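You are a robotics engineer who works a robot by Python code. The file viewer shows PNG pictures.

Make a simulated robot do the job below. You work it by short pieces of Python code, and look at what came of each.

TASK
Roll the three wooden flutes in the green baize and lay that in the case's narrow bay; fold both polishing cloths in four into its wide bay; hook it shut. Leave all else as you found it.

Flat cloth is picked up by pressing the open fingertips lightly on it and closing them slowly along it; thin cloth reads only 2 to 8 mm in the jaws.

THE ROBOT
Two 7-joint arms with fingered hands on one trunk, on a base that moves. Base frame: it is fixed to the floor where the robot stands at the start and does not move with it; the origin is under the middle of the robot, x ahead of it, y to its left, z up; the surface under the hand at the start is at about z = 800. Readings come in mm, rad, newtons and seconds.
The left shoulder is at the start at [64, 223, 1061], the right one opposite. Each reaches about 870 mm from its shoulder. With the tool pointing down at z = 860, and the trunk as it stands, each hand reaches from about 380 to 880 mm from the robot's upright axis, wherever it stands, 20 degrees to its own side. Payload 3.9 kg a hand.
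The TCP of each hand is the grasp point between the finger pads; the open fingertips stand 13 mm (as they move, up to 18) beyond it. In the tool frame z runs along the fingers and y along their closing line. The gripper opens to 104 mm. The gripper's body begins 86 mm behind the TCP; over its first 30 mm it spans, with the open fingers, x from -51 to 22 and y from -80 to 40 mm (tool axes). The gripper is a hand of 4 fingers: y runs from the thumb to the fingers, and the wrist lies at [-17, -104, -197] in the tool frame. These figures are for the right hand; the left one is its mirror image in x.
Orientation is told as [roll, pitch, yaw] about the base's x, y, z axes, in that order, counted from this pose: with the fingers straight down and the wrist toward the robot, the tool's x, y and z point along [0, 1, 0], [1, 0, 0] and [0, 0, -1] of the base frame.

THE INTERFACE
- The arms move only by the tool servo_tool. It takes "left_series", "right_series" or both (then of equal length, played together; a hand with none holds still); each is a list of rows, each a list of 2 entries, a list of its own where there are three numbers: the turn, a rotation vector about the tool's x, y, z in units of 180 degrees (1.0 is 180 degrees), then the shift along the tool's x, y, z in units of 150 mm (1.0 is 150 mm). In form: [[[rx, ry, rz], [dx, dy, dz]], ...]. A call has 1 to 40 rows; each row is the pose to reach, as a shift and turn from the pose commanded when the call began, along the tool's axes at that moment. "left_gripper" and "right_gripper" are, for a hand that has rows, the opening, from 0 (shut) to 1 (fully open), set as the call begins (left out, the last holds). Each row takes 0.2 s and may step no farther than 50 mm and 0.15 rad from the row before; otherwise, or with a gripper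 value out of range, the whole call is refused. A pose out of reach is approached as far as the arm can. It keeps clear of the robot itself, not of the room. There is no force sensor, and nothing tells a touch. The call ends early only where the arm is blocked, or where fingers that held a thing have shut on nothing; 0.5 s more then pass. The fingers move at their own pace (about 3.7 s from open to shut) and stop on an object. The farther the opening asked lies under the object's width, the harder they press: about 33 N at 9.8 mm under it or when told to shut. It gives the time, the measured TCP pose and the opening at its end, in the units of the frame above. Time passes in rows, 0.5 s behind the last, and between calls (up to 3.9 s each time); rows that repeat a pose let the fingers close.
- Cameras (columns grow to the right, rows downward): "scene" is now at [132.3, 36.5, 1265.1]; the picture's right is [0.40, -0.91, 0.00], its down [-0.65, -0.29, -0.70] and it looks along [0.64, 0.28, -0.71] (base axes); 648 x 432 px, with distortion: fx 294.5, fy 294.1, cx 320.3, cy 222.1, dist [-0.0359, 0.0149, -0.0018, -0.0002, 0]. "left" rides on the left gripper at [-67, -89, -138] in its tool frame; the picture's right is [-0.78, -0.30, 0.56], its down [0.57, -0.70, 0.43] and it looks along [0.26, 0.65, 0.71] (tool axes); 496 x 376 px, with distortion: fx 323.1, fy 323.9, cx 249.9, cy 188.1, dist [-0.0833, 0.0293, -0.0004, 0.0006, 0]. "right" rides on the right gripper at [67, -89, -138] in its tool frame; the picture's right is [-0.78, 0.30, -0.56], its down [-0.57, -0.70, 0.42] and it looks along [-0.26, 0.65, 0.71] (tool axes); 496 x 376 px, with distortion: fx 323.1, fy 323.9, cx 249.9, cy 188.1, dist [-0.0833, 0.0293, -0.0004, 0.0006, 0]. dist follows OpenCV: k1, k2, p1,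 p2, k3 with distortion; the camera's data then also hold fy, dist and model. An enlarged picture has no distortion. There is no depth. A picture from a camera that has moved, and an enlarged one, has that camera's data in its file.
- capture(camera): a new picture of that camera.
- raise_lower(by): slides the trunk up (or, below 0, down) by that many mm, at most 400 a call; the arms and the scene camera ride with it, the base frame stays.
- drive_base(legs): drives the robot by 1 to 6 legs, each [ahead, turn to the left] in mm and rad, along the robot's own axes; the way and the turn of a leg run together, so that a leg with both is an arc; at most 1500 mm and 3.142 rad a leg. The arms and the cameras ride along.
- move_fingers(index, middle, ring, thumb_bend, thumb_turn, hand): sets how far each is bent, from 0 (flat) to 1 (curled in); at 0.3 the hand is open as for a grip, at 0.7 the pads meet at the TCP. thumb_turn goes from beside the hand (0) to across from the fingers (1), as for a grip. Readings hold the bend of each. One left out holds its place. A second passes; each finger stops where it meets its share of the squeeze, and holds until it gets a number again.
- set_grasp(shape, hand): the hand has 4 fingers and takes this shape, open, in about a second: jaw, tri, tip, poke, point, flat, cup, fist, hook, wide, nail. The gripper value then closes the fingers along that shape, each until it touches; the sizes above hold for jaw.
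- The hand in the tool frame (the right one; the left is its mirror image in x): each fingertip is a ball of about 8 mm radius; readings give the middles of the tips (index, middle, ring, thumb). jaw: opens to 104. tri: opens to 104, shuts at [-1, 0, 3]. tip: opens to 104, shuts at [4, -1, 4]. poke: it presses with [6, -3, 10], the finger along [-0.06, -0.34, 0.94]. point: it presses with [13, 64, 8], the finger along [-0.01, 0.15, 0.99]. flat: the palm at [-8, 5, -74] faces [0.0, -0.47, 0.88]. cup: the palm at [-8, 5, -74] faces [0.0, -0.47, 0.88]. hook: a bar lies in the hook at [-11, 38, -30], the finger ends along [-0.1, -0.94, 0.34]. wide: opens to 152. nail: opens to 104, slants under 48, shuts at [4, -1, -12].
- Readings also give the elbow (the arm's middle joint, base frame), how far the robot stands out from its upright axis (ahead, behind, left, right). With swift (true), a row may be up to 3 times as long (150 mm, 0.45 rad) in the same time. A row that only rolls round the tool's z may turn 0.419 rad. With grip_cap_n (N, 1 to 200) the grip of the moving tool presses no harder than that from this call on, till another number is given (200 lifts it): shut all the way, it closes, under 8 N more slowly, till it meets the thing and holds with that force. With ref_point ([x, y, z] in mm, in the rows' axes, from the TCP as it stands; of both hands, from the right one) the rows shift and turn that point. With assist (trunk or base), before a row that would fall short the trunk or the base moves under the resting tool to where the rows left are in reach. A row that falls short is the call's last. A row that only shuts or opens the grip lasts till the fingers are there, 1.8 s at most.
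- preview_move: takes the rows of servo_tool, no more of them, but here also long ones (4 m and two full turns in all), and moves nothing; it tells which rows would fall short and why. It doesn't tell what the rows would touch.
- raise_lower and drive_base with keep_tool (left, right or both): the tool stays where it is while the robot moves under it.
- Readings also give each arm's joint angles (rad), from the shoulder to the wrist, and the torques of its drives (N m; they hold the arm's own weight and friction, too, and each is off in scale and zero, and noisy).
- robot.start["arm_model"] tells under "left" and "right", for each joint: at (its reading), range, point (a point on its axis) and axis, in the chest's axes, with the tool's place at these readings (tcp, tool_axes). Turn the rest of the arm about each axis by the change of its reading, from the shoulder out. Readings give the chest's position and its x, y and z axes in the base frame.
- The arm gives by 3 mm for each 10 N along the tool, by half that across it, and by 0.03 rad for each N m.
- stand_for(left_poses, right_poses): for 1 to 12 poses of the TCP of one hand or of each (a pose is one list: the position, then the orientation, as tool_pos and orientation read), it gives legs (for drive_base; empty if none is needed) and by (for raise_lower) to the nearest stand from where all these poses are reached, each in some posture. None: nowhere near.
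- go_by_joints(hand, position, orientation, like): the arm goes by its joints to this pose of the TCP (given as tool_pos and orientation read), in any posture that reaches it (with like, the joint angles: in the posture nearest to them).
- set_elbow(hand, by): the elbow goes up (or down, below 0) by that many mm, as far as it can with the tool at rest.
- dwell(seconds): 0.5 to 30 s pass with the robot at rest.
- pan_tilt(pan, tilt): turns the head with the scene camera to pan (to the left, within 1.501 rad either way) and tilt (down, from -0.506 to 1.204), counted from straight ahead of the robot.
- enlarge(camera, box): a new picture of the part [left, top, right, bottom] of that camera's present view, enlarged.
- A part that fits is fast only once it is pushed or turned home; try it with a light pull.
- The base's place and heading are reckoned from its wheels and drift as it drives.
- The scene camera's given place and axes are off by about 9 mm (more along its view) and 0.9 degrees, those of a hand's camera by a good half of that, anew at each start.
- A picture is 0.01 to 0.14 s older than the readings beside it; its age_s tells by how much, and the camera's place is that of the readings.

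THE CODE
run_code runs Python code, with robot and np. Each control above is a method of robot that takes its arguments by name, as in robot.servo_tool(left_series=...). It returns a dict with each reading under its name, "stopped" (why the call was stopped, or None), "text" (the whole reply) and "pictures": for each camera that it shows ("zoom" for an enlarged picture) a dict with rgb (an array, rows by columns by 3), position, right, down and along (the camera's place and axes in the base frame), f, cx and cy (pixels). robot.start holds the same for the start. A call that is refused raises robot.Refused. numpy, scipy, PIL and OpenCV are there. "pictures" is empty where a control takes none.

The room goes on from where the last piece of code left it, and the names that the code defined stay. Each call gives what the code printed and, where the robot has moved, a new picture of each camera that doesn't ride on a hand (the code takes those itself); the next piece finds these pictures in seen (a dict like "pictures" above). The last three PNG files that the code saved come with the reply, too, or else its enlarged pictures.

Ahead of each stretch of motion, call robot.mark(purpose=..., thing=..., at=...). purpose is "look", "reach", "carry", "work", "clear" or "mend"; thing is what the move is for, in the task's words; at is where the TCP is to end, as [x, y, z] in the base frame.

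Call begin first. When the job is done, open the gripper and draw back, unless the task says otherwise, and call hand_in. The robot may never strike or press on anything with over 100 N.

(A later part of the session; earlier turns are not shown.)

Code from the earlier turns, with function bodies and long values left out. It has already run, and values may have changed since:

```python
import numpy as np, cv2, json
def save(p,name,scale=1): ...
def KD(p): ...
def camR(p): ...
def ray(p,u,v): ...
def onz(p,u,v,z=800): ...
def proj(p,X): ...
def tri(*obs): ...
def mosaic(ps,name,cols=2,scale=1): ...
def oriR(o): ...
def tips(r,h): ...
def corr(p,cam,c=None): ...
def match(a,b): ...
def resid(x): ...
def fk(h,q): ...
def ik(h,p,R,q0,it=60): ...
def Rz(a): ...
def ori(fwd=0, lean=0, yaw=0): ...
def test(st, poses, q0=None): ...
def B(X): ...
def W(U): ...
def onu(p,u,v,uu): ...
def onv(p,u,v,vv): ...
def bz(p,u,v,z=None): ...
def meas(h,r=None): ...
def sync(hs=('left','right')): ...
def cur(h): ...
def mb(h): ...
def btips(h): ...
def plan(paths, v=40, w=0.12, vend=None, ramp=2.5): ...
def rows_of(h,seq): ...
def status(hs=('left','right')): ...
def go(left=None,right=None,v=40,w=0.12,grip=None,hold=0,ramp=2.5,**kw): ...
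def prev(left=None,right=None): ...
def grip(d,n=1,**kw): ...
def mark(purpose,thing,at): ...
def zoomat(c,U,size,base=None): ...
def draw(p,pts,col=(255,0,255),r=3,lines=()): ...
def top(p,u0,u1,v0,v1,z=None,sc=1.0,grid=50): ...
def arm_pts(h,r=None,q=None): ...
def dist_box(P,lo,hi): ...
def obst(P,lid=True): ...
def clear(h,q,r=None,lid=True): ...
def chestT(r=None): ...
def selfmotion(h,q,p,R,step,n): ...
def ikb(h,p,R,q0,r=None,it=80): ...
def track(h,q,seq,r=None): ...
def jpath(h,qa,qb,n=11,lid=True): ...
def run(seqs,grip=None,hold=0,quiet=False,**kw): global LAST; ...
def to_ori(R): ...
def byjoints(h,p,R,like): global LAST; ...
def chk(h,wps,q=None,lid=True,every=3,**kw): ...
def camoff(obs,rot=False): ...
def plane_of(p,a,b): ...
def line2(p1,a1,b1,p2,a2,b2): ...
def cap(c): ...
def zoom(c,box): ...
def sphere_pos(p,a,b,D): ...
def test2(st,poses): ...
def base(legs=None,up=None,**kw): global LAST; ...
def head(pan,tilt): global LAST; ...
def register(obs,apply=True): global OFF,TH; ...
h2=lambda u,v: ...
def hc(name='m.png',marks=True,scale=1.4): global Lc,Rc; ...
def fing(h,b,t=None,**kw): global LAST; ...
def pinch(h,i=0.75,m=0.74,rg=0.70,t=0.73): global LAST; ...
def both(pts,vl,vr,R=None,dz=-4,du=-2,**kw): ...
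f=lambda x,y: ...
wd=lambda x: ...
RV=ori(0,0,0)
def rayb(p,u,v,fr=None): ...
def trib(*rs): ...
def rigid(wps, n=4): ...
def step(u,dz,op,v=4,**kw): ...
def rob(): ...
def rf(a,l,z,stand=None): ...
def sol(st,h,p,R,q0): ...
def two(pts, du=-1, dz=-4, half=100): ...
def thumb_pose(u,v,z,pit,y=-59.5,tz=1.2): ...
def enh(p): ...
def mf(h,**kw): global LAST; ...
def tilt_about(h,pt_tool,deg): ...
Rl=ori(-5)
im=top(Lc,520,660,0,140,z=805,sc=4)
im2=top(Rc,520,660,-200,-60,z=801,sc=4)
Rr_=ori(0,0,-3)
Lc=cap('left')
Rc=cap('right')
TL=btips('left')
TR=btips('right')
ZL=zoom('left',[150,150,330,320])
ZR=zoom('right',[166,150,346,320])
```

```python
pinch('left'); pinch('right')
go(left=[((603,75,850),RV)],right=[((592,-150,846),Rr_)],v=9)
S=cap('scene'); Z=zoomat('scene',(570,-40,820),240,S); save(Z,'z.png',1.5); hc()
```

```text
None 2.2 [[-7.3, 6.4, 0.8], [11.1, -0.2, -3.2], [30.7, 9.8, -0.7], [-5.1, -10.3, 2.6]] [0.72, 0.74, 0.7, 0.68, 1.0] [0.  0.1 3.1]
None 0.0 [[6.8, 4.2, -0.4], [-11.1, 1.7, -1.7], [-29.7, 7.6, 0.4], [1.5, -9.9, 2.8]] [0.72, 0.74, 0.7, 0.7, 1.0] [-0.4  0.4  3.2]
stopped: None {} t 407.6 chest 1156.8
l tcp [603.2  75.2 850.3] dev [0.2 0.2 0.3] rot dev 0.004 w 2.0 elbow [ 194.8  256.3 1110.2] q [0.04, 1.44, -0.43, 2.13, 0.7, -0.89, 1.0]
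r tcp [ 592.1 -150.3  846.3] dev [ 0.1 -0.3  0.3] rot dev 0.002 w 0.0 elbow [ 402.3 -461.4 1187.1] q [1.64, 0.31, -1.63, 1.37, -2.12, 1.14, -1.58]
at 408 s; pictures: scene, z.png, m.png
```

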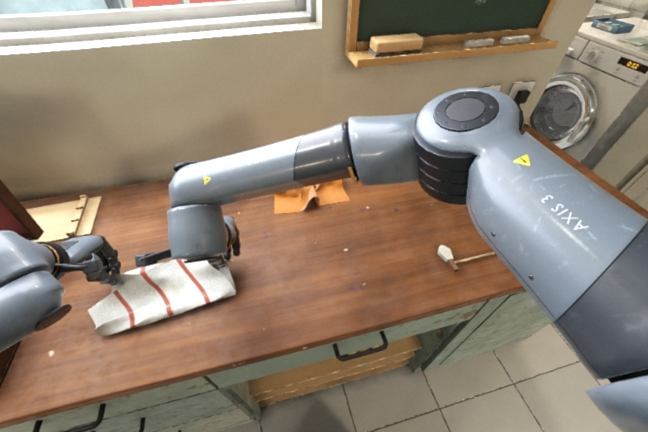

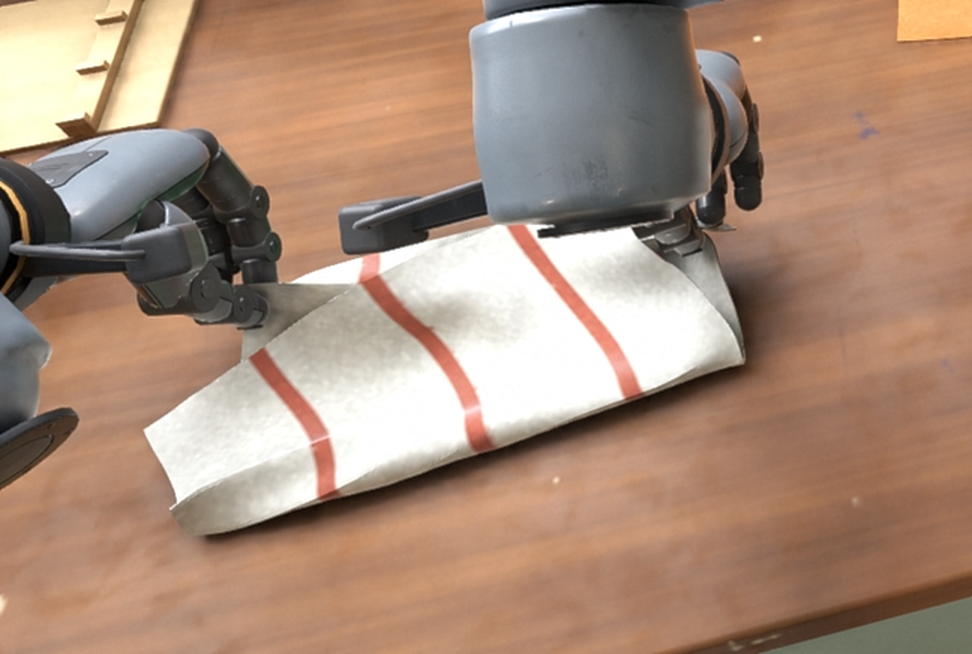

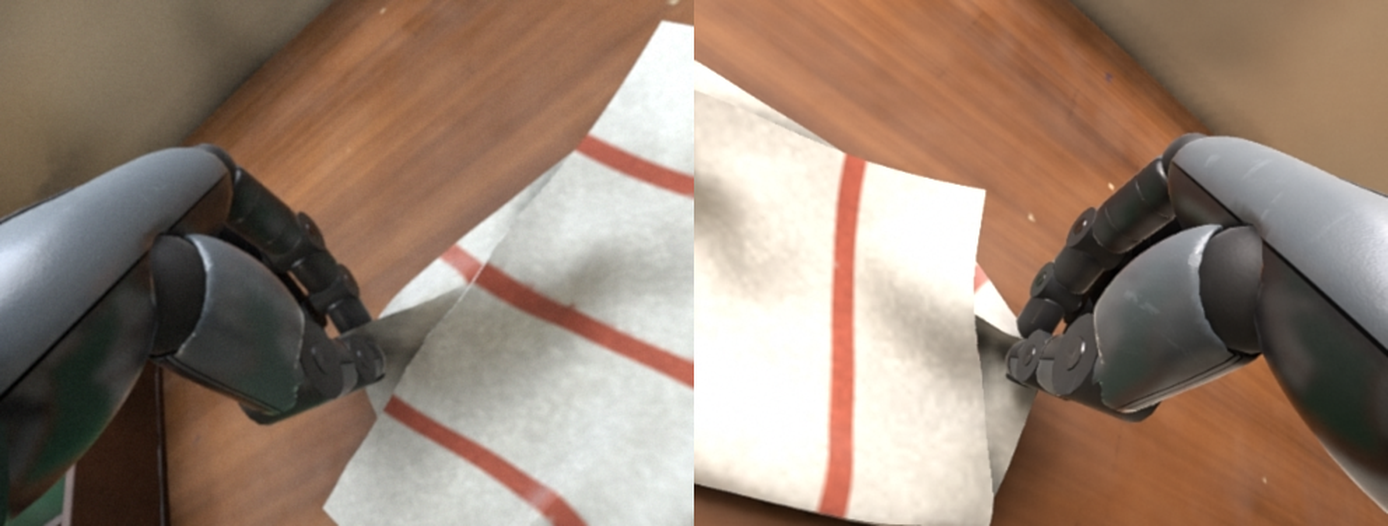

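```python
Lw=[((600,80,900),RV),((625,88,970),ori(2)),((680,95,1030),ori(6)),((715,96,1056),ori(8))]
Rw=[((596,-148,896),ori(0,0,-1)),((624,-142,966),ori(2)),((679,-136,1026),ori(6)),((714,-136,1052),ori(8))]
chk('left',Lw,every=3); chk('right',Rw,every=4)
mark('work','white polishing cloth',(715,96,1056))
go(left=Lw,right=Rw,v=22)
S=cap('scene'); Z=zoomat('scene',(715,-20,930),260,S); save(Z,'z.png',1.5); hc()
```

```text
0 [601.   76.5 865.5] [0.03, 1.49, -0.39, 2.15, 0.75, -0.89, 1.0] mg 0.36 el [ 193.   258.8 1124. ] {'case': 179, 'bench': 176, 'wall': 385, 'lid': 230}
3 [625.   88.  969.9] [0.09, 1.68, -0.2, 2.16, 1.07, -0.92, 0.91] mg 0.36 el [ 197.6  258.4 1186.3] {'case': 256, 'bench': 278, 'wall': 367, 'lid': 222}
6 [ 702.    95.8 1047.2] [0.53, 1.49, -0.38, 1.92, 1.1, -1.09, 0.72] mg 0.59 el [ 254.8  243.  1154. ] {'case': 287, 'bench': 327, 'wall': 303, 'lid': 176}
7 [ 715.   96. 1056.] [0.6, 1.45, -0.4, 1.87, 1.09, -1.11, 0.7] mg 0.64 el [ 266.4  237.9 1149.7] {'case': 284, 'bench': 323, 'wall': 292, 'lid': 168}
0 [ 592.5 -149.5  861.7] [1.66, 0.33, -1.61, 1.38, -2.09, 1.15, -1.61] mg 0.73 el [ 402.1 -465.1 1195. ] {'case': 394, 'bench': 172, 'wall': 373, 'lid': 427}
4 [ 647.8 -138.4  996.6] [1.81, 0.38, -1.47, 1.24, -1.95, 1.19, -1.88] mg 0.79 el [ 394.5 -463.6 1247.6] {'case': 449, 'bench': 302, 'wall': 335, 'lid': 408}
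7 [ 714. -136. 1052.] [1.85, 0.3, -1.43, 0.95, -1.92, 1.15, -2.08] mg 0.70 el [ 391.9 -436.3 1253.2] {'case': 478, 'bench': 351, 'wall': 290, 'lid': 386}
stopped: None {} t 411.1 chest 1156.8
l tcp [ 715.    96.8 1055.6] dev [ 0.   0.8 -0.4] rot dev 0.004 w 2.0 elbow [ 267.1  238.  1146.1] q [0.58, 1.44, -0.38, 1.87, 1.08, -1.12, 0.7]
r tcp [ 713.9 -134.8 1051.7] dev [-0.1  1.2 -0.3] rot dev 0.003 w 0.0 elbow [ 391.8 -435.  1253.9] q [1.86, 0.3, -1.43, 0.95, -1.92, 1.14, -2.08]
at 413 s; pictures: scene, z.png, m.png
```

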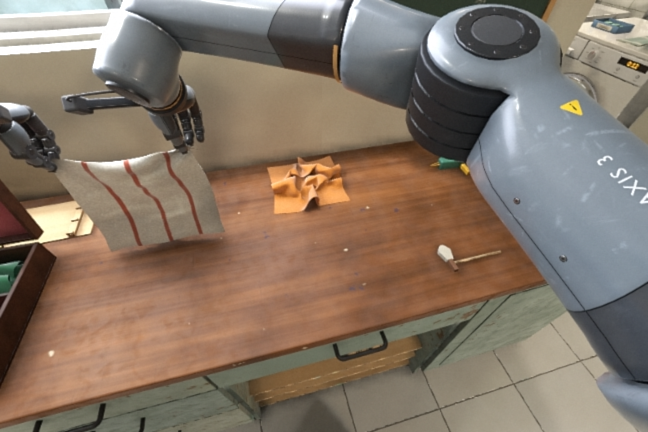

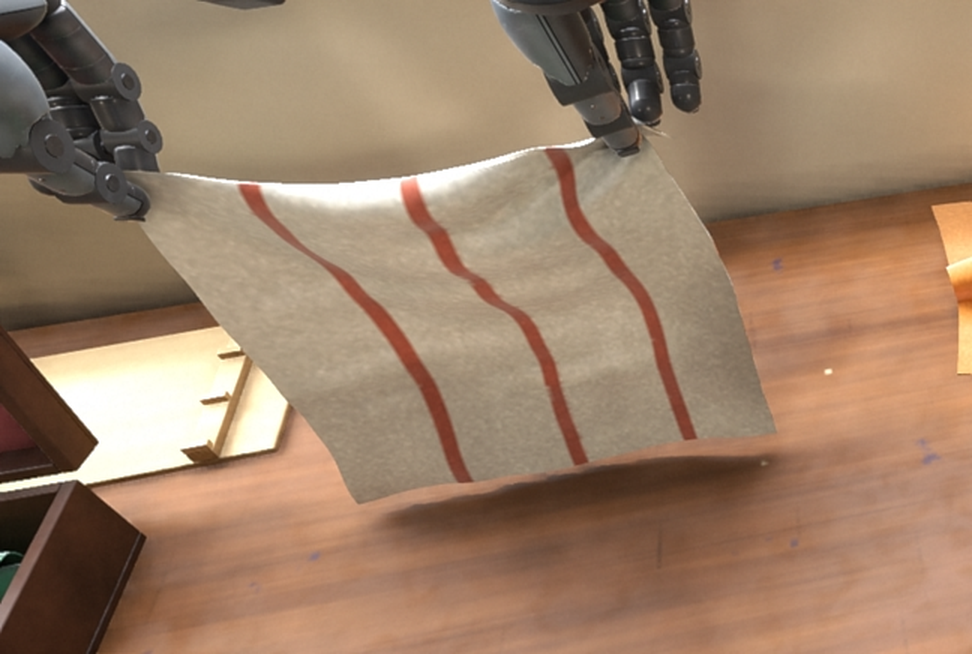

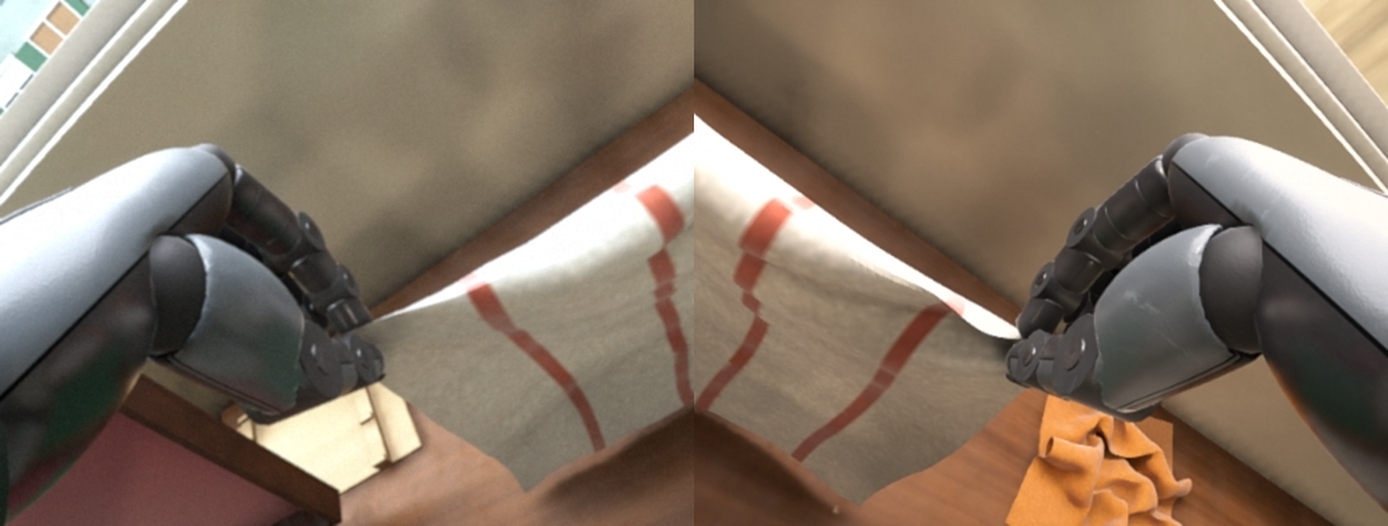

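```python
print('Lc',trib(rayb(Z,358/1.5,503/1.5),rayb(Lc,525/1.4,490/1.4)))
print('s1',trib(rayb(Z,462/1.5,483/1.5),rayb(Lc,598/1.4,449/1.4)))
print('s2',trib(rayb(Z,578/1.5,463/1.5),rayb(Lc,687/1.4,405/1.4),rayb(Rc,6/1.4,408/1.4)))
print('s3',trib(rayb(Z,688/1.5,439/1.5),rayb(Rc,102/1.4,458/1.4)))
print('Rc',trib(rayb(Z,776/1.5,432/1.5),rayb(Rc,166/1.4,505/1.4)))
print('top s2',trib(rayb(Z,409/1.5,180/1.5),rayb(Lc,650/1.4,190/1.4),rayb(Rc,82/1.4,200/1.4)))
print('flap s2',trib(rayb(Lc,620/1.4,186/1.4),rayb(Rc,107/1.4,202/1.4)))
ZL=zoom('left',[240,90,496,260]); ZR=zoom('right',[0,90,256,260]); mosaic([ZL,ZR],'z.png',scale=1.4)
```

```text
Lc (array([714.4, 112.5, 805.2]), [1.0, 1.0])
s1 (array([716.8,  51.4, 803.3]), [0.6, 0.6])
s2 (array([712.7, -19.4, 802.4]), [3.2, 4.8, 5.3])
s3 (array([704.8, -94.3, 817.4]), [0.8, 0.8])
Rc (array([ 697.4, -149.9,  816. ]), [1.2, 1.2])
top s2 (array([ 712.5,  -24.6, 1032.6]), [0.5, 0.3, 0.6])
flap s2 (array([ 733.8,  -25.4, 1015.5]), [1.0, 1.0])
at 413 s; pictures: z.png
```

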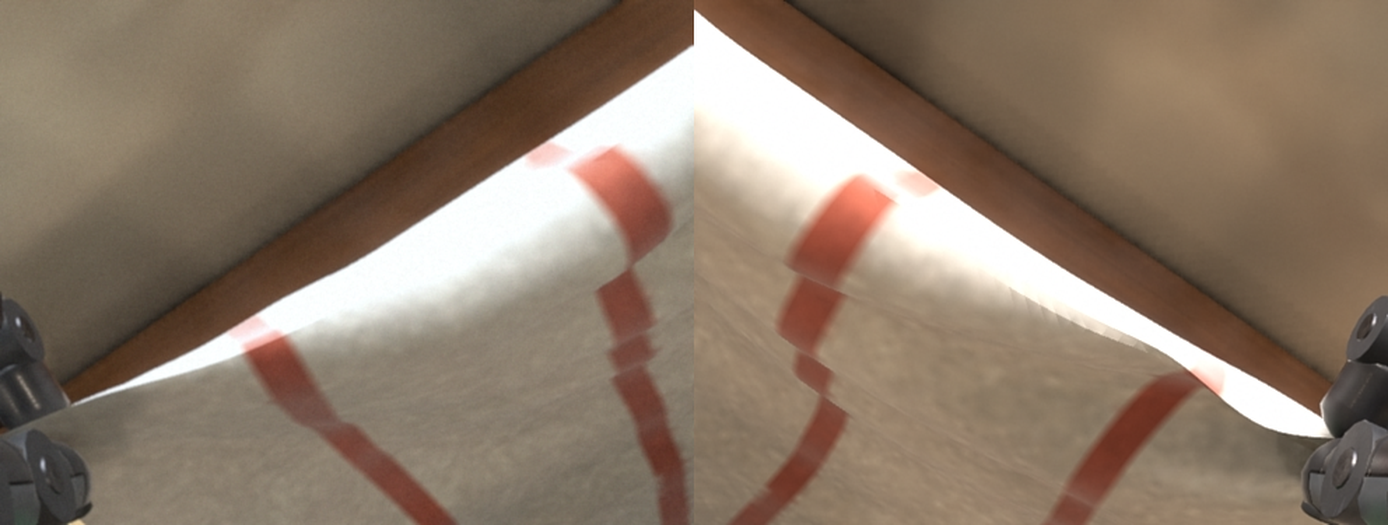

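```python
L2,R2=two([(700,-12,1047,9),(668,0,1020,8),(625,8,978,5),(585,10,936,2),(556,10,902,0)],half=116)
chk('left',L2,every=3); chk('right',R2,every=5)
mark('work','white polishing cloth',(556,126,902))
go(left=L2,right=R2,v=16)
S=cap('scene'); Z=zoomat('scene',(620,10,830),250,S); save(Z,'z.png',1.5); hc()
```

```text
0 [ 704.   102.1 1049.6] [0.49, 1.49, -0.34, 1.92, 1.08, -1.07, 0.72] mg 0.59 el [ 250.3  244.9 1151.9] {'case': 286, 'bench': 325, 'wall': 305, 'lid': 173}
3 [632.3 123.3 985.4] [-0.21, 1.74, 0.07, 2.1, 1.11, -0.8, 0.85] mg 0.41 el [ 179.3  259.3 1202.8] {'case': 251, 'bench': 288, 'wall': 368, 'lid': 209}
6 [565.  126.  912.9] [-0.53, 1.53, 0.25, 2.23, 0.94, -0.86, 0.83] mg 0.28 el [ 132.4  266.9 1153.7] {'case': 189, 'bench': 223, 'wall': 423, 'lid': 247}
7 [556. 126. 902.] [-0.55, 1.51, 0.24, 2.25, 0.91, -0.86, 0.83] mg 0.27 el [ 126.2  266.8 1149. ] {'case': 180, 'bench': 213, 'wall': 430, 'lid': 253}
0 [ 703.  -129.9 1045.6] [1.86, 0.31, -1.45, 1.01, -1.94, 1.15, -2.01] mg 0.71 el [ 391.5 -437.9 1255.9] {'case': 468, 'bench': 343, 'wall': 303, 'lid': 385}
5 [ 582.5 -106.   930.3] [1.78, 0.29, -1.54, 1.36, -2.01, 1.22, -1.65] mg 0.69 el [ 397.3 -440.1 1230. ] {'case': 387, 'bench': 239, 'wall': 391, 'lid': 406}
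7 [ 555. -106.  898.] [1.75, 0.27, -1.57, 1.42, -2.03, 1.22, -1.58] mg 0.67 el [ 399.1 -438.6 1217.9] {'case': 372, 'bench': 209, 'wall': 410, 'lid': 413}
stopped: None {} t 416.9 chest 1157.1
l tcp [555.8 126.  901.5] dev [-0.2  0.  -0.5] rot dev 0.004 w 2.1 elbow [ 123.7  265.8 1138.8] q [-0.53, 1.48, 0.23, 2.25, 0.9, -0.88, 0.81]
r tcp [ 554.7 -105.8  896.9] dev [-0.3  0.2 -1.1] rot dev 0.003 w 0.0 elbow [ 399.  -438.7 1217. ] q [1.74, 0.27, -1.57, 1.42, -2.04, 1.23, -1.57]
at 417 s; pictures: scene, z.png, m.png
```

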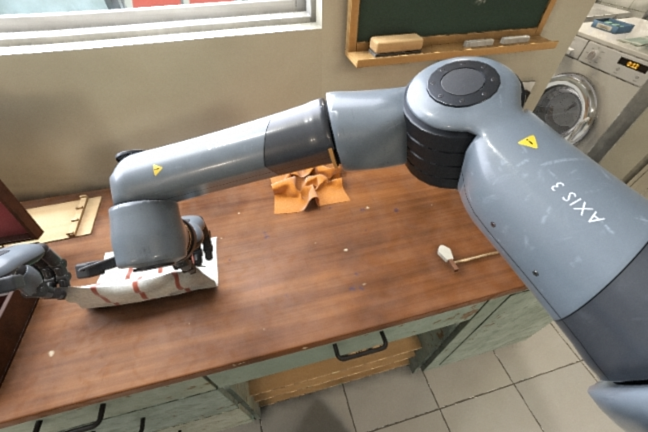

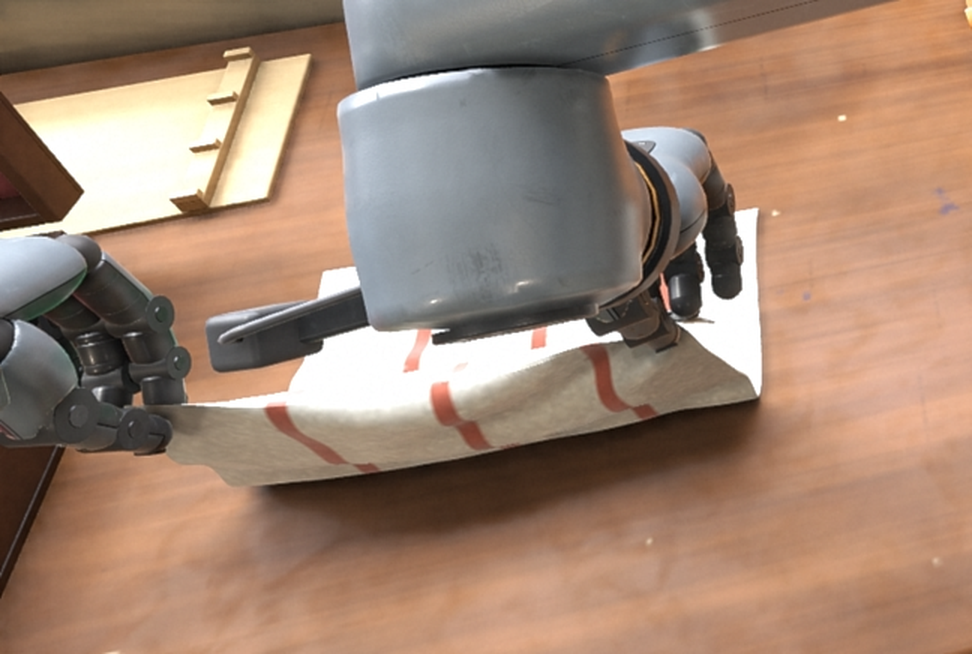

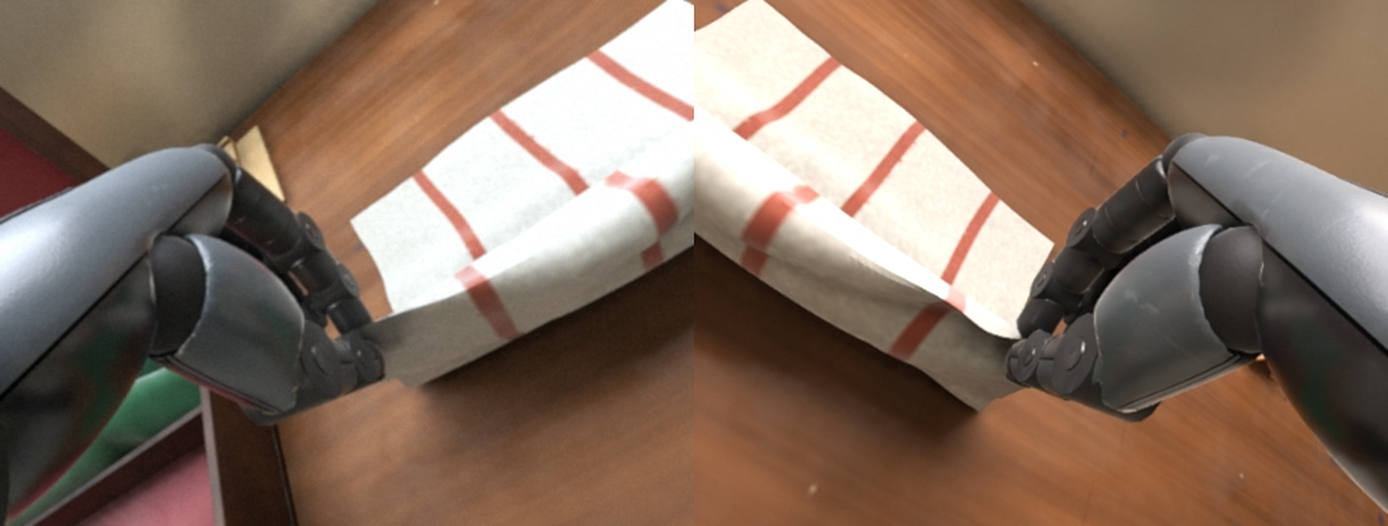

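```python
print('scene',bz(Z,322/1.5,271/1.5,798),bz(Z,757/1.5,208/1.5,798),'bend',bz(Z,760/1.5,397/1.5,806),bz(Z,372/1.5,470/1.5,806))
print('L',[bz(Lc,x/1.4,y/1.4,804.5).round(1).tolist() for x,y in [(351,219),(419,173),(497,110),(592,53),(388,300)]])
print('R',[bz(Rc,(x-694)/1.4,y/1.4,800.5).round(1).tolist() for x,y in [(834,60),(920,124),(996,192),(1055,245)]])
```

```text
scene [713.1 132.8 798. ] [ 696.5 -126.9  798. ] bend [ 551.4 -127.4  806. ] [558.7  72.2 806. ]
L [[710.4, 130.3, 804.5], [704.9, 69.5, 804.5], [707.3, 1.5, 804.5], [695.6, -64.7, 804.5], [629.4, 131.0, 804.5]]
R [[708.0, 70.0, 800.5], [709.6, 0.7, 800.5], [701.8, -70.1, 800.5], [695.3, -128.4, 800.5]]
at 417 s; pictures: none, as the robot has not moved
```

```python
Lw=[((600,124,881),ori(3)),((640,122,863),ori(6)),((661,121,850),ori(8)),((663,121,836),ori(8))]
Rw=[((591,-107,877),ori(3)),((626,-109,859),ori(6)),((645,-110,846),ori(8)),((647,-110,832),ori(8))]
mark('work','white polishing cloth',(663,121,820))
go(left=Lw,right=Rw,v=[14,14,10,6])
S=cap('scene'); Z=zoomat('scene',(630,5,815),250,S); save(Z,'z.png',1.5); hc()
```

```text
stopped: None {} t 420.1 chest 1154.3
l tcp [662.7 121.7 835.5] dev [-0.3  0.7 -0.5] rot dev 0.006 w 2.1 elbow [ 199.7  243.6 1061. ] q [0.06, 1.27, -0.39, 1.89, 0.62, -0.74, 0.84]
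r tcp [ 646.7 -109.2  831.3] dev [-0.3  0.8 -0.7] rot dev 0.002 w 0.0 elbow [ 397.2 -409.4 1167.1] q [1.64, 0.12, -1.67, 1.08, -2.21, 1.02, -1.61]
at 420 s; pictures: scene, z.png, m.png
```

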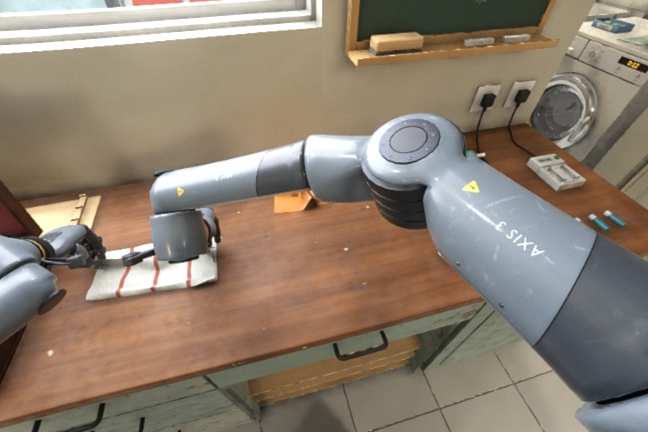

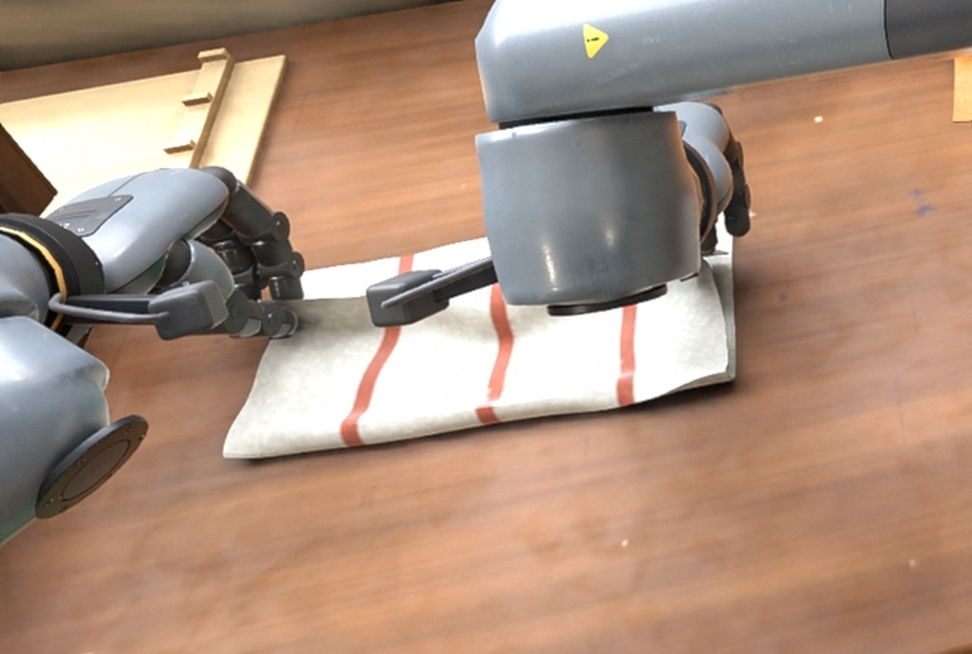

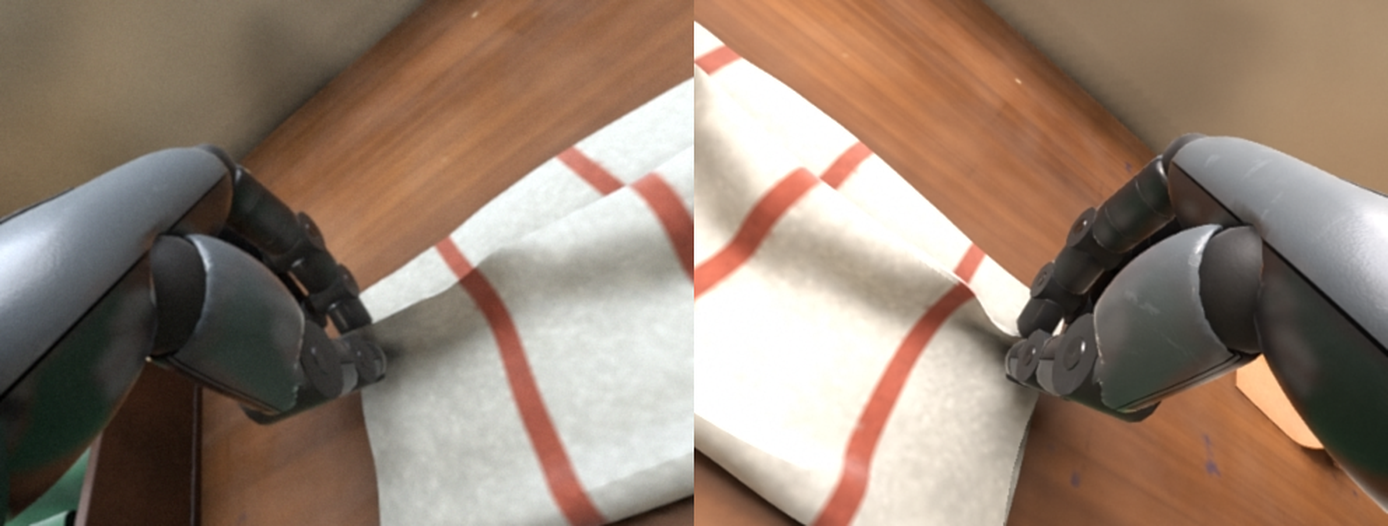

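```python
print('fold',[bz(Z,x/1.5,y/1.5,803).round(1).tolist() for x,y in [(224,457),(352,445),(487,422),(626,405),(734,380)]])
print('hem L',[bz(Lc,x/1.4,y/1.4,804.5).round(1).tolist() for x,y in [(441,242),(564,151)]],'R',[bz(Rc,(x-694)/1.4,y/1.4,800.5).round(1).tolist() for x,y in [(732,50),(866,145),(979,249)]],bz(Z,406/1.5,256/1.5,798))
print('crest s2',trib(rayb(Lc,642/1.4,180/1.4),rayb(Rc,(812-694)/1.4,174/1.4)))
Z1=zoomat('scene',(660,-115,815),60,S); Z2=zoomat('scene',(670,100,815),70,S); mosaic([Z2,Z1],'z.png')
```

```text
fold [[586.3, 139.0, 803.0], [576.6, 74.1, 803.0], [572.8, 5.3, 803.0], [564.5, -67.9, 803.0], [565.6, -126.0, 803.0]]
hem L [[708.2, 72.5, 804.5], [710.0, 5.4, 804.5]] R [[709.1, 68.3, 800.5], [711.4, -1.1, 800.5], [699.1, -73.3, 800.5]] [709.5  69.9 798. ]
crest s2 (array([663.7,  -0.1, 815.2]), [0.5, 0.5])
at 420 s; pictures: z.png
```

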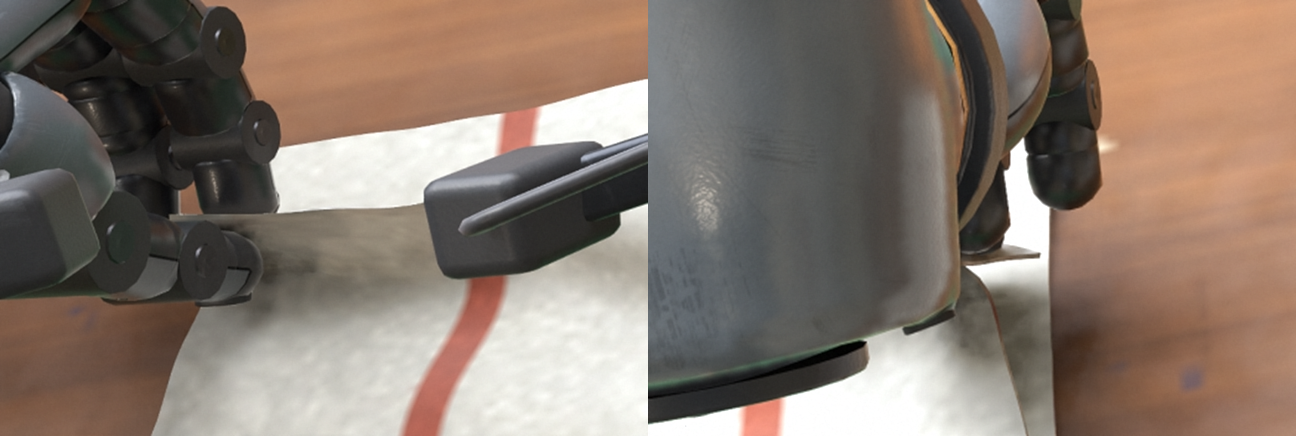

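```python
ZL=zoom('left',[360,70,496,173]); ZL2=zoom('left',[250,140,386,243]); ZR=zoom('right',[50,80,186,183]); ZR2=zoom('right',[130,150,266,253])
mosaic([ZL2,ZL,ZR,ZR2],'z.png',scale=1.3)
```

```text
at 420 s; pictures: z.png
```

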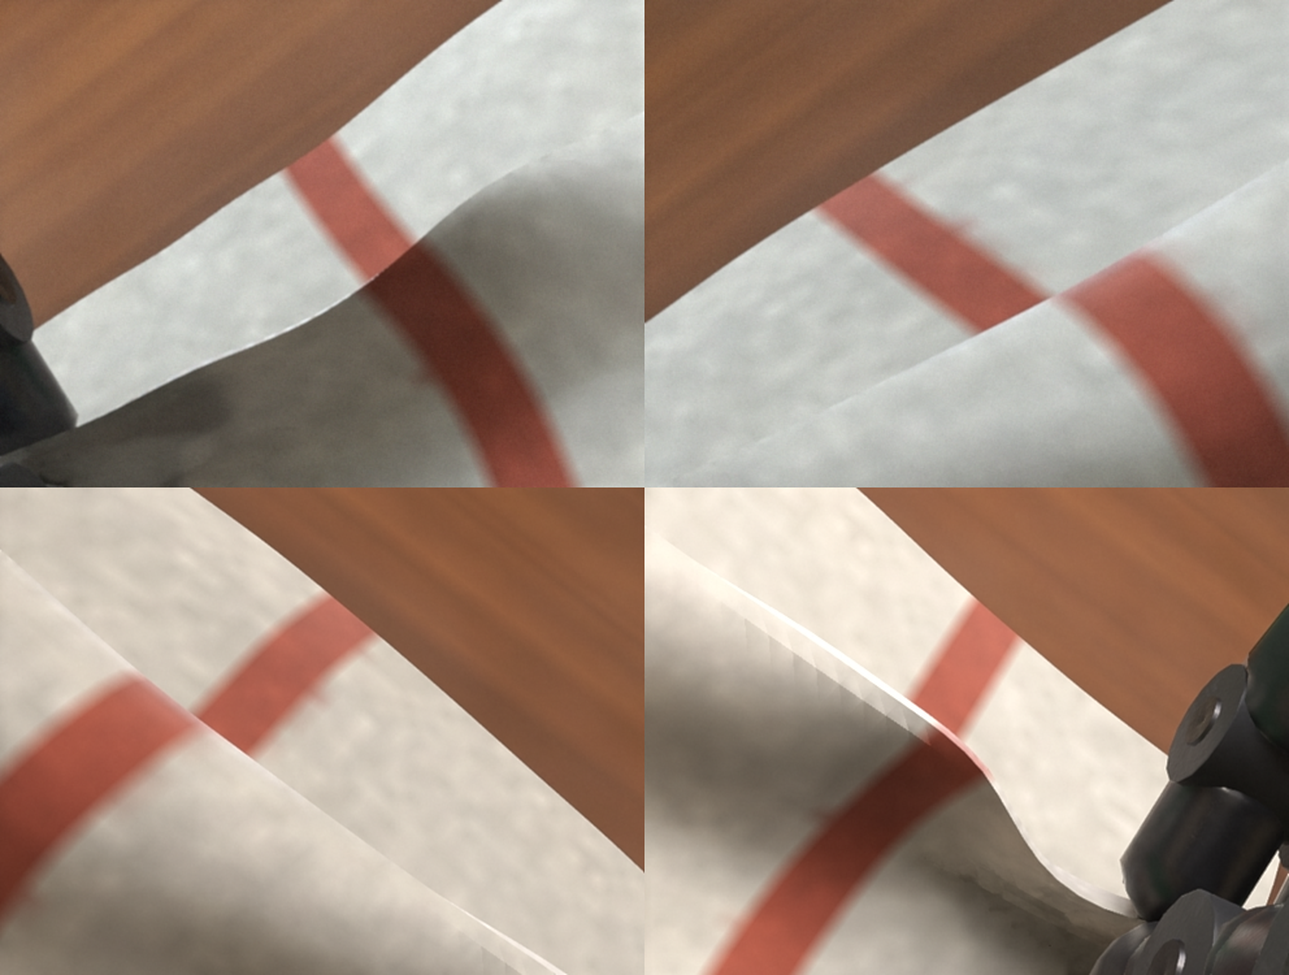

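```python
Lw=[((673,121,842),ori(12)),((670,121,830),ori(12)),((661,121,820.5),ori(7)),((661,121,817),ori(1))]
Rw=[((657,-110,838),ori(12)),((654,-110,826),ori(12)),((645,-110,816.5),ori(7)),((645,-110,813),ori(1))]
go(left=Lw,right=Rw,v=6,w=0.05)
a=[cap('left'),cap('right')]
mf('left',index=0.58,middle=0.58,ring=0.58,thumb_bend=0.67); mf('right',index=0.58,middle=0.58,ring=0.58,thumb_bend=0.67)
a+=[cap('left'),cap('right')]; mosaic(a,'m.png',scale=1.3)
S=cap('scene'); Z=zoomat('scene',(640,5,815),250,S); save(Z,'z.png',1.5)
```

```text
stopped: None {} t 422.7 chest 1157.2
l tcp [661.  121.  819.7] dev [ 0.  -0.   2.7] rot dev 0.004 w 2.0 elbow [ 220.6  239.2 1066.9] q [0.18, 1.27, -0.48, 1.82, 0.76, -0.82, 0.75]
r tcp [ 645.  -109.3  815. ] dev [0.  0.7 2. ] rot dev 0.003 w 0.0 elbow [ 394.9 -404.  1150. ] q [1.58, 0.09, -1.64, 0.95, -2.09, 1.0, -1.79]
None 21.3 [[-8.6, 24.4, 4.2], [11.1, 23.4, 3.9], [32.4, 25.3, 0.0], [-4.0, -11.0, 1.5]] [0.57, 0.58, 0.57, 0.64, 1.0] [-0.2 -0.2  2.2]
None 21.0 [[9.8, 23.3, 4.0], [-11.9, 24.2, 3.7], [-31.9, 24.1, -0.2], [2.1, -10.7, 2.9]] [0.57, 0.58, 0.57, 0.68, 1.0] [-0.3  0.7  1.6]
at 425 s; pictures: scene, m.png, z.png
```

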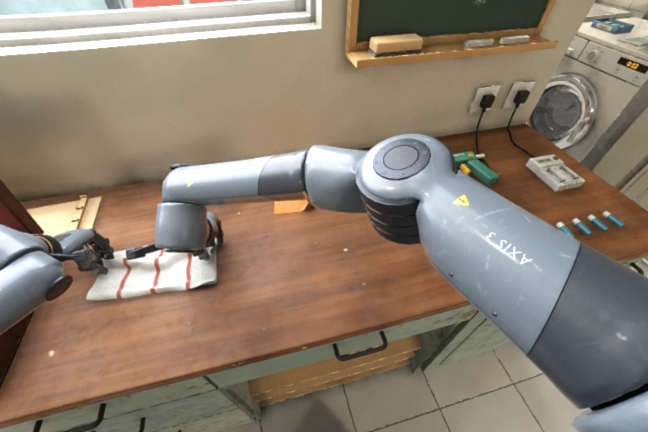

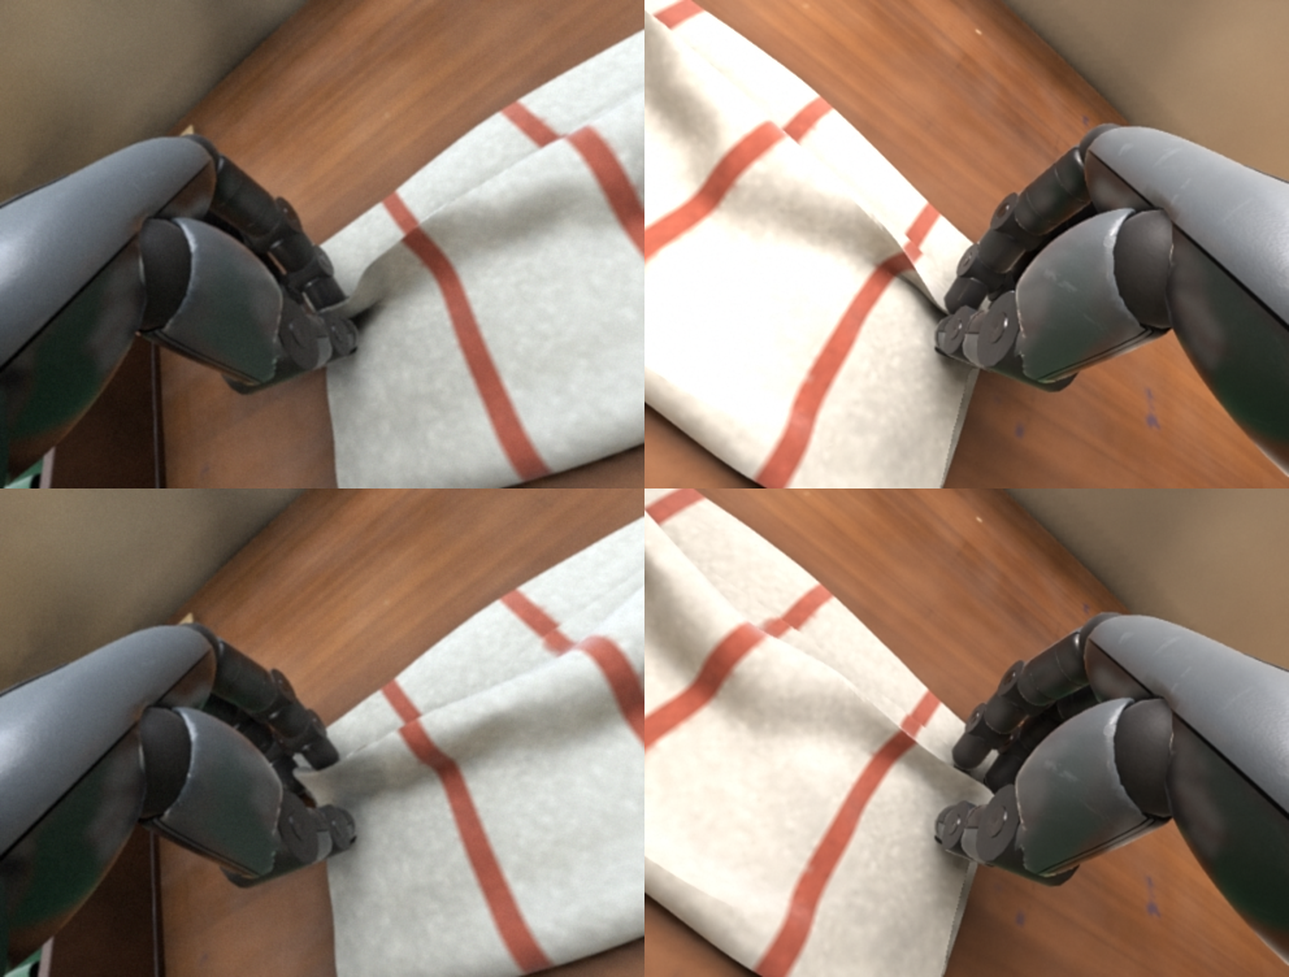

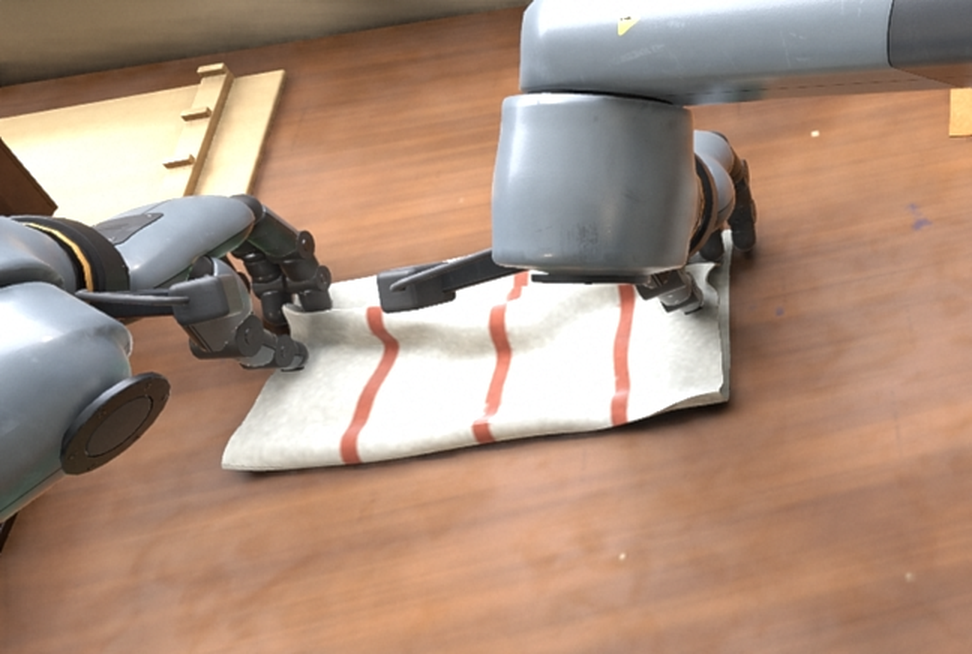

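```python
mf('left',index=0.42,middle=0.42,ring=0.42); mf('right',index=0.42,middle=0.42,ring=0.42)
a=[cap('left'),cap('right')]
mark('clear','white polishing cloth',(670,60,900))
go(left=[((662,121,835),RV),((665,150,890),RV)],right=[((646,-110,831),RV),((660,-200,895),RV),],v=[7,30])
S=cap('scene'); Z=zoomat('scene',(640,5,815),250,S); im=top(Z,520,760,-160,170,z=800,sc=3); save(im,'t.png')
a+=[cap('left'),cap('right')]; mosaic(a,'m.png',scale=1.3)
```

```text
None 40.9 [[-11.3, 44.1, 4.1], [10.9, 42.7, 4.1], [33.0, 43.6, -0.6], [-4.0, -11.0, 1.5]] [0.42, 0.43, 0.42, 0.67, 1.0] [-0.3 -0.2  2.2]
None 40.6 [[11.1, 43.5, 3.2], [-11.4, 42.7, 3.6], [-33.2, 43.2, 0.5], [2.1, -10.7, 2.9]] [0.42, 0.43, 0.42, 0.68, 1.0] [-0.5  0.7  1.8]
stopped: None {} t 428.5 chest 1157.1
l tcp [665.  151.  889.8] dev [-0.   1.  -0.2] rot dev 0.005 w 42.7 elbow [ 218.5  250.8 1112.3] q [0.2, 1.42, -0.36, 1.85, 1.01, -0.89, 0.65]
r tcp [ 659.2 -199.3  895.1] dev [-0.8  0.7  0.1] rot dev 0.004 w 42.1 elbow [ 398.7 -499.5 1205.9] q [1.66, 0.46, -1.6, 1.28, -1.98, 1.03, -1.88]
at 429 s; pictures: scene, t.png, m.png
```

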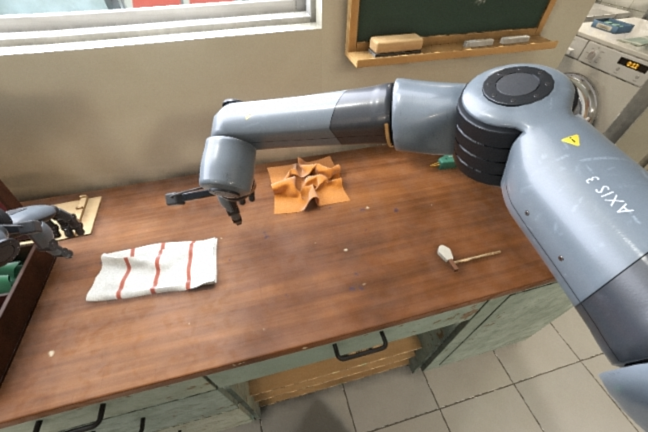

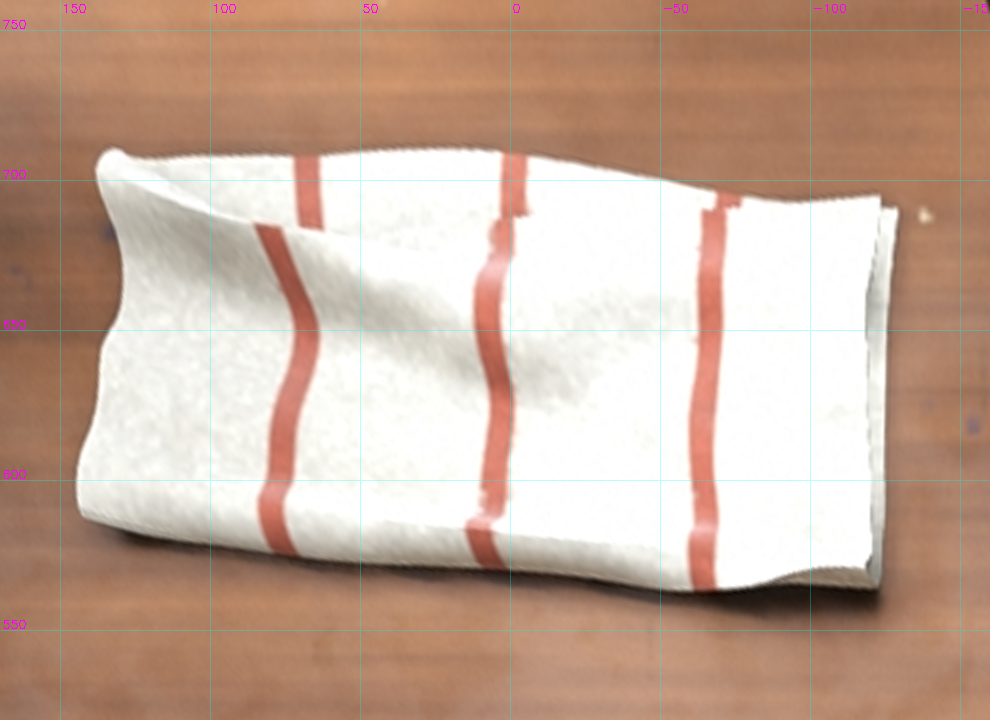

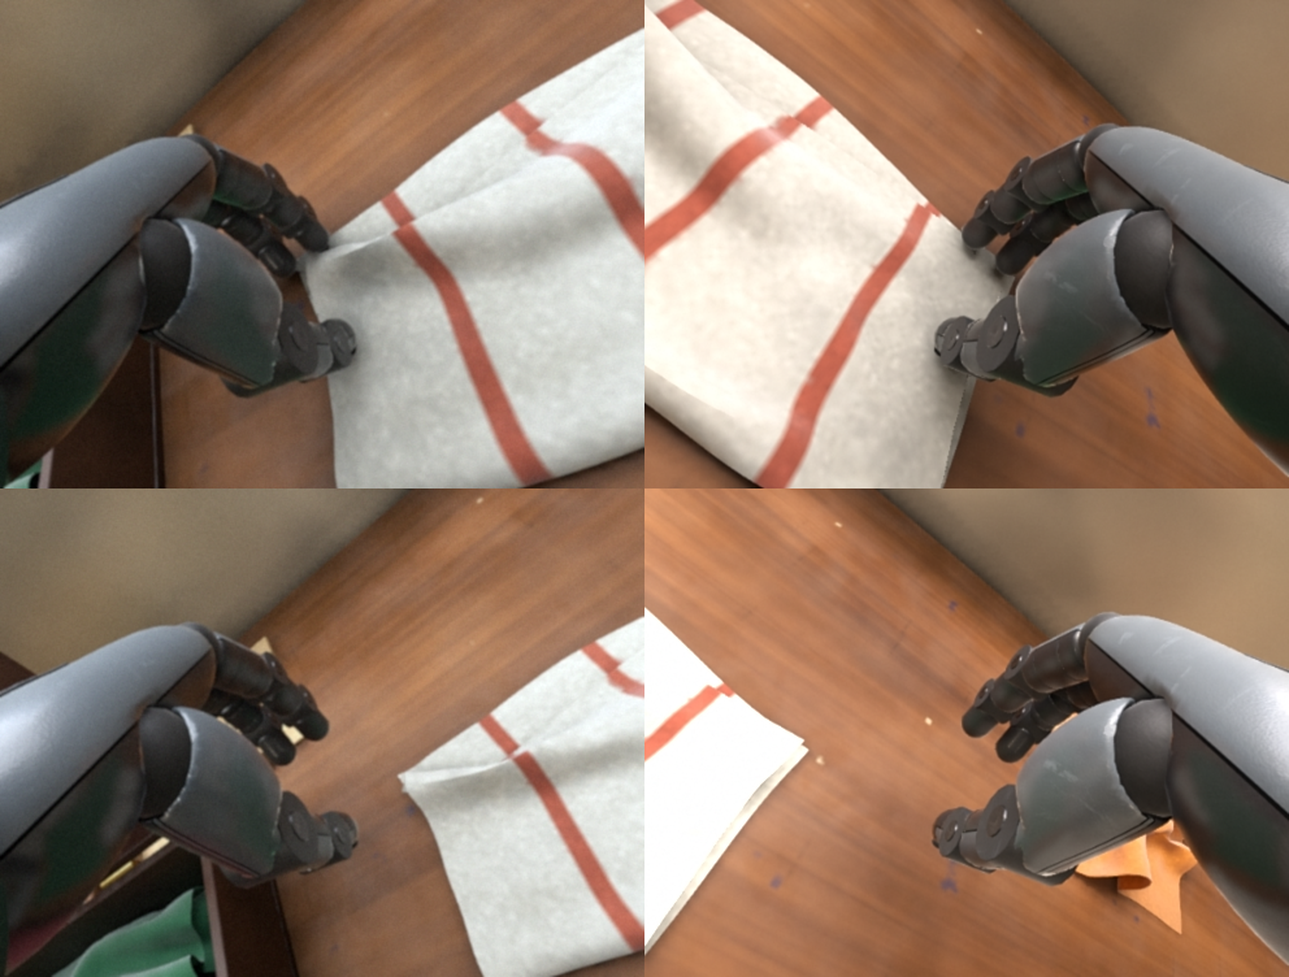

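```python
QN=np.array([0.8,1.2,-0.9,1.7,0.5,-1.0,0.0])
def feas(st,h,p,R,q0=None):
    Rb=Rz(st[2]); o=np.array([st[0],st[1],st[3]]); best=None
    for q in ([QN] if q0 is None else [q0]):
        qq,ep,er,mg,pts=ik(h,Rb.T@(np.array(p,float)-o),Rb.T@R,q,50)
        return ep<2 and er<0.02,qq,mg
RLi=ori(0,0,-90); RRi=ori(0,0,90)
def pair_ok(st,v,z,un,uf,swap):
    ul,ur=(uf,un) if swap else (un,uf)
    a=feas(st,'left',(ul,v,z),RLi); b=feas(st,'right',(ur,v,z-4),RRi)
    if not(a[0] and b[0]): return -1
    return min(a[1][3],b[1][3])-0.0 if min(a[2],b[2])>0.1 else -0.5
import time; t0=time.time()
for vb in (100,180,260):
  for swap in (0,1):
    s=f'vb{vb} swap{swap} '
    for name,pl,hds in (('white',[(-97,817,585,675)],(-0.7,-0.55,-0.4,-0.25)),('orange',[(-185,817,580,680)],(-0.8,-0.65,-0.5)),('bay',[(582,900,485,575),(445,1040,485,575)],(0.3,0.5,0.7))):
        s+=' | '+name+' '+' '.join('%.1f'%min(pair_ok((55,vb,hd_,1157),*p,swap) for p in pl) for hd_ in hds)
    print(s)
print(time.time()-t0)
```

```text
vb100 swap0  | white -1.0 -1.0 -1.0 0.8 | orange -1.0 -1.0 -1.0 | bay -1.0 0.6 0.6
vb100 swap1  | white 0.4 1.0 1.3 1.2 | orange -1.0 0.4 1.0 | bay 0.6 -1.0 -1.0
vb180 swap0  | white -1.0 -1.0 -1.0 0.5 | orange -1.0 -1.0 -1.0 | bay 0.9 1.3 1.1
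vb180 swap1  | white -1.0 0.8 1.1 0.7 | orange -1.0 -1.0 0.7 | bay 1.2 0.8 -1.0
vb260 swap0  | white -1.0 -1.0 -1.0 -1.0 | orange -1.0 -1.0 -1.0 | bay 1.4 1.6 1.4
vb260 swap1  | white -1.0 -1.0 -1.0 -1.0 | orange -1.0 -1.0 -1.0 | bay 1.4 1.1 -0.5
1.6642680168151855
at 429 s; pictures: none, as the robot has not moved
```

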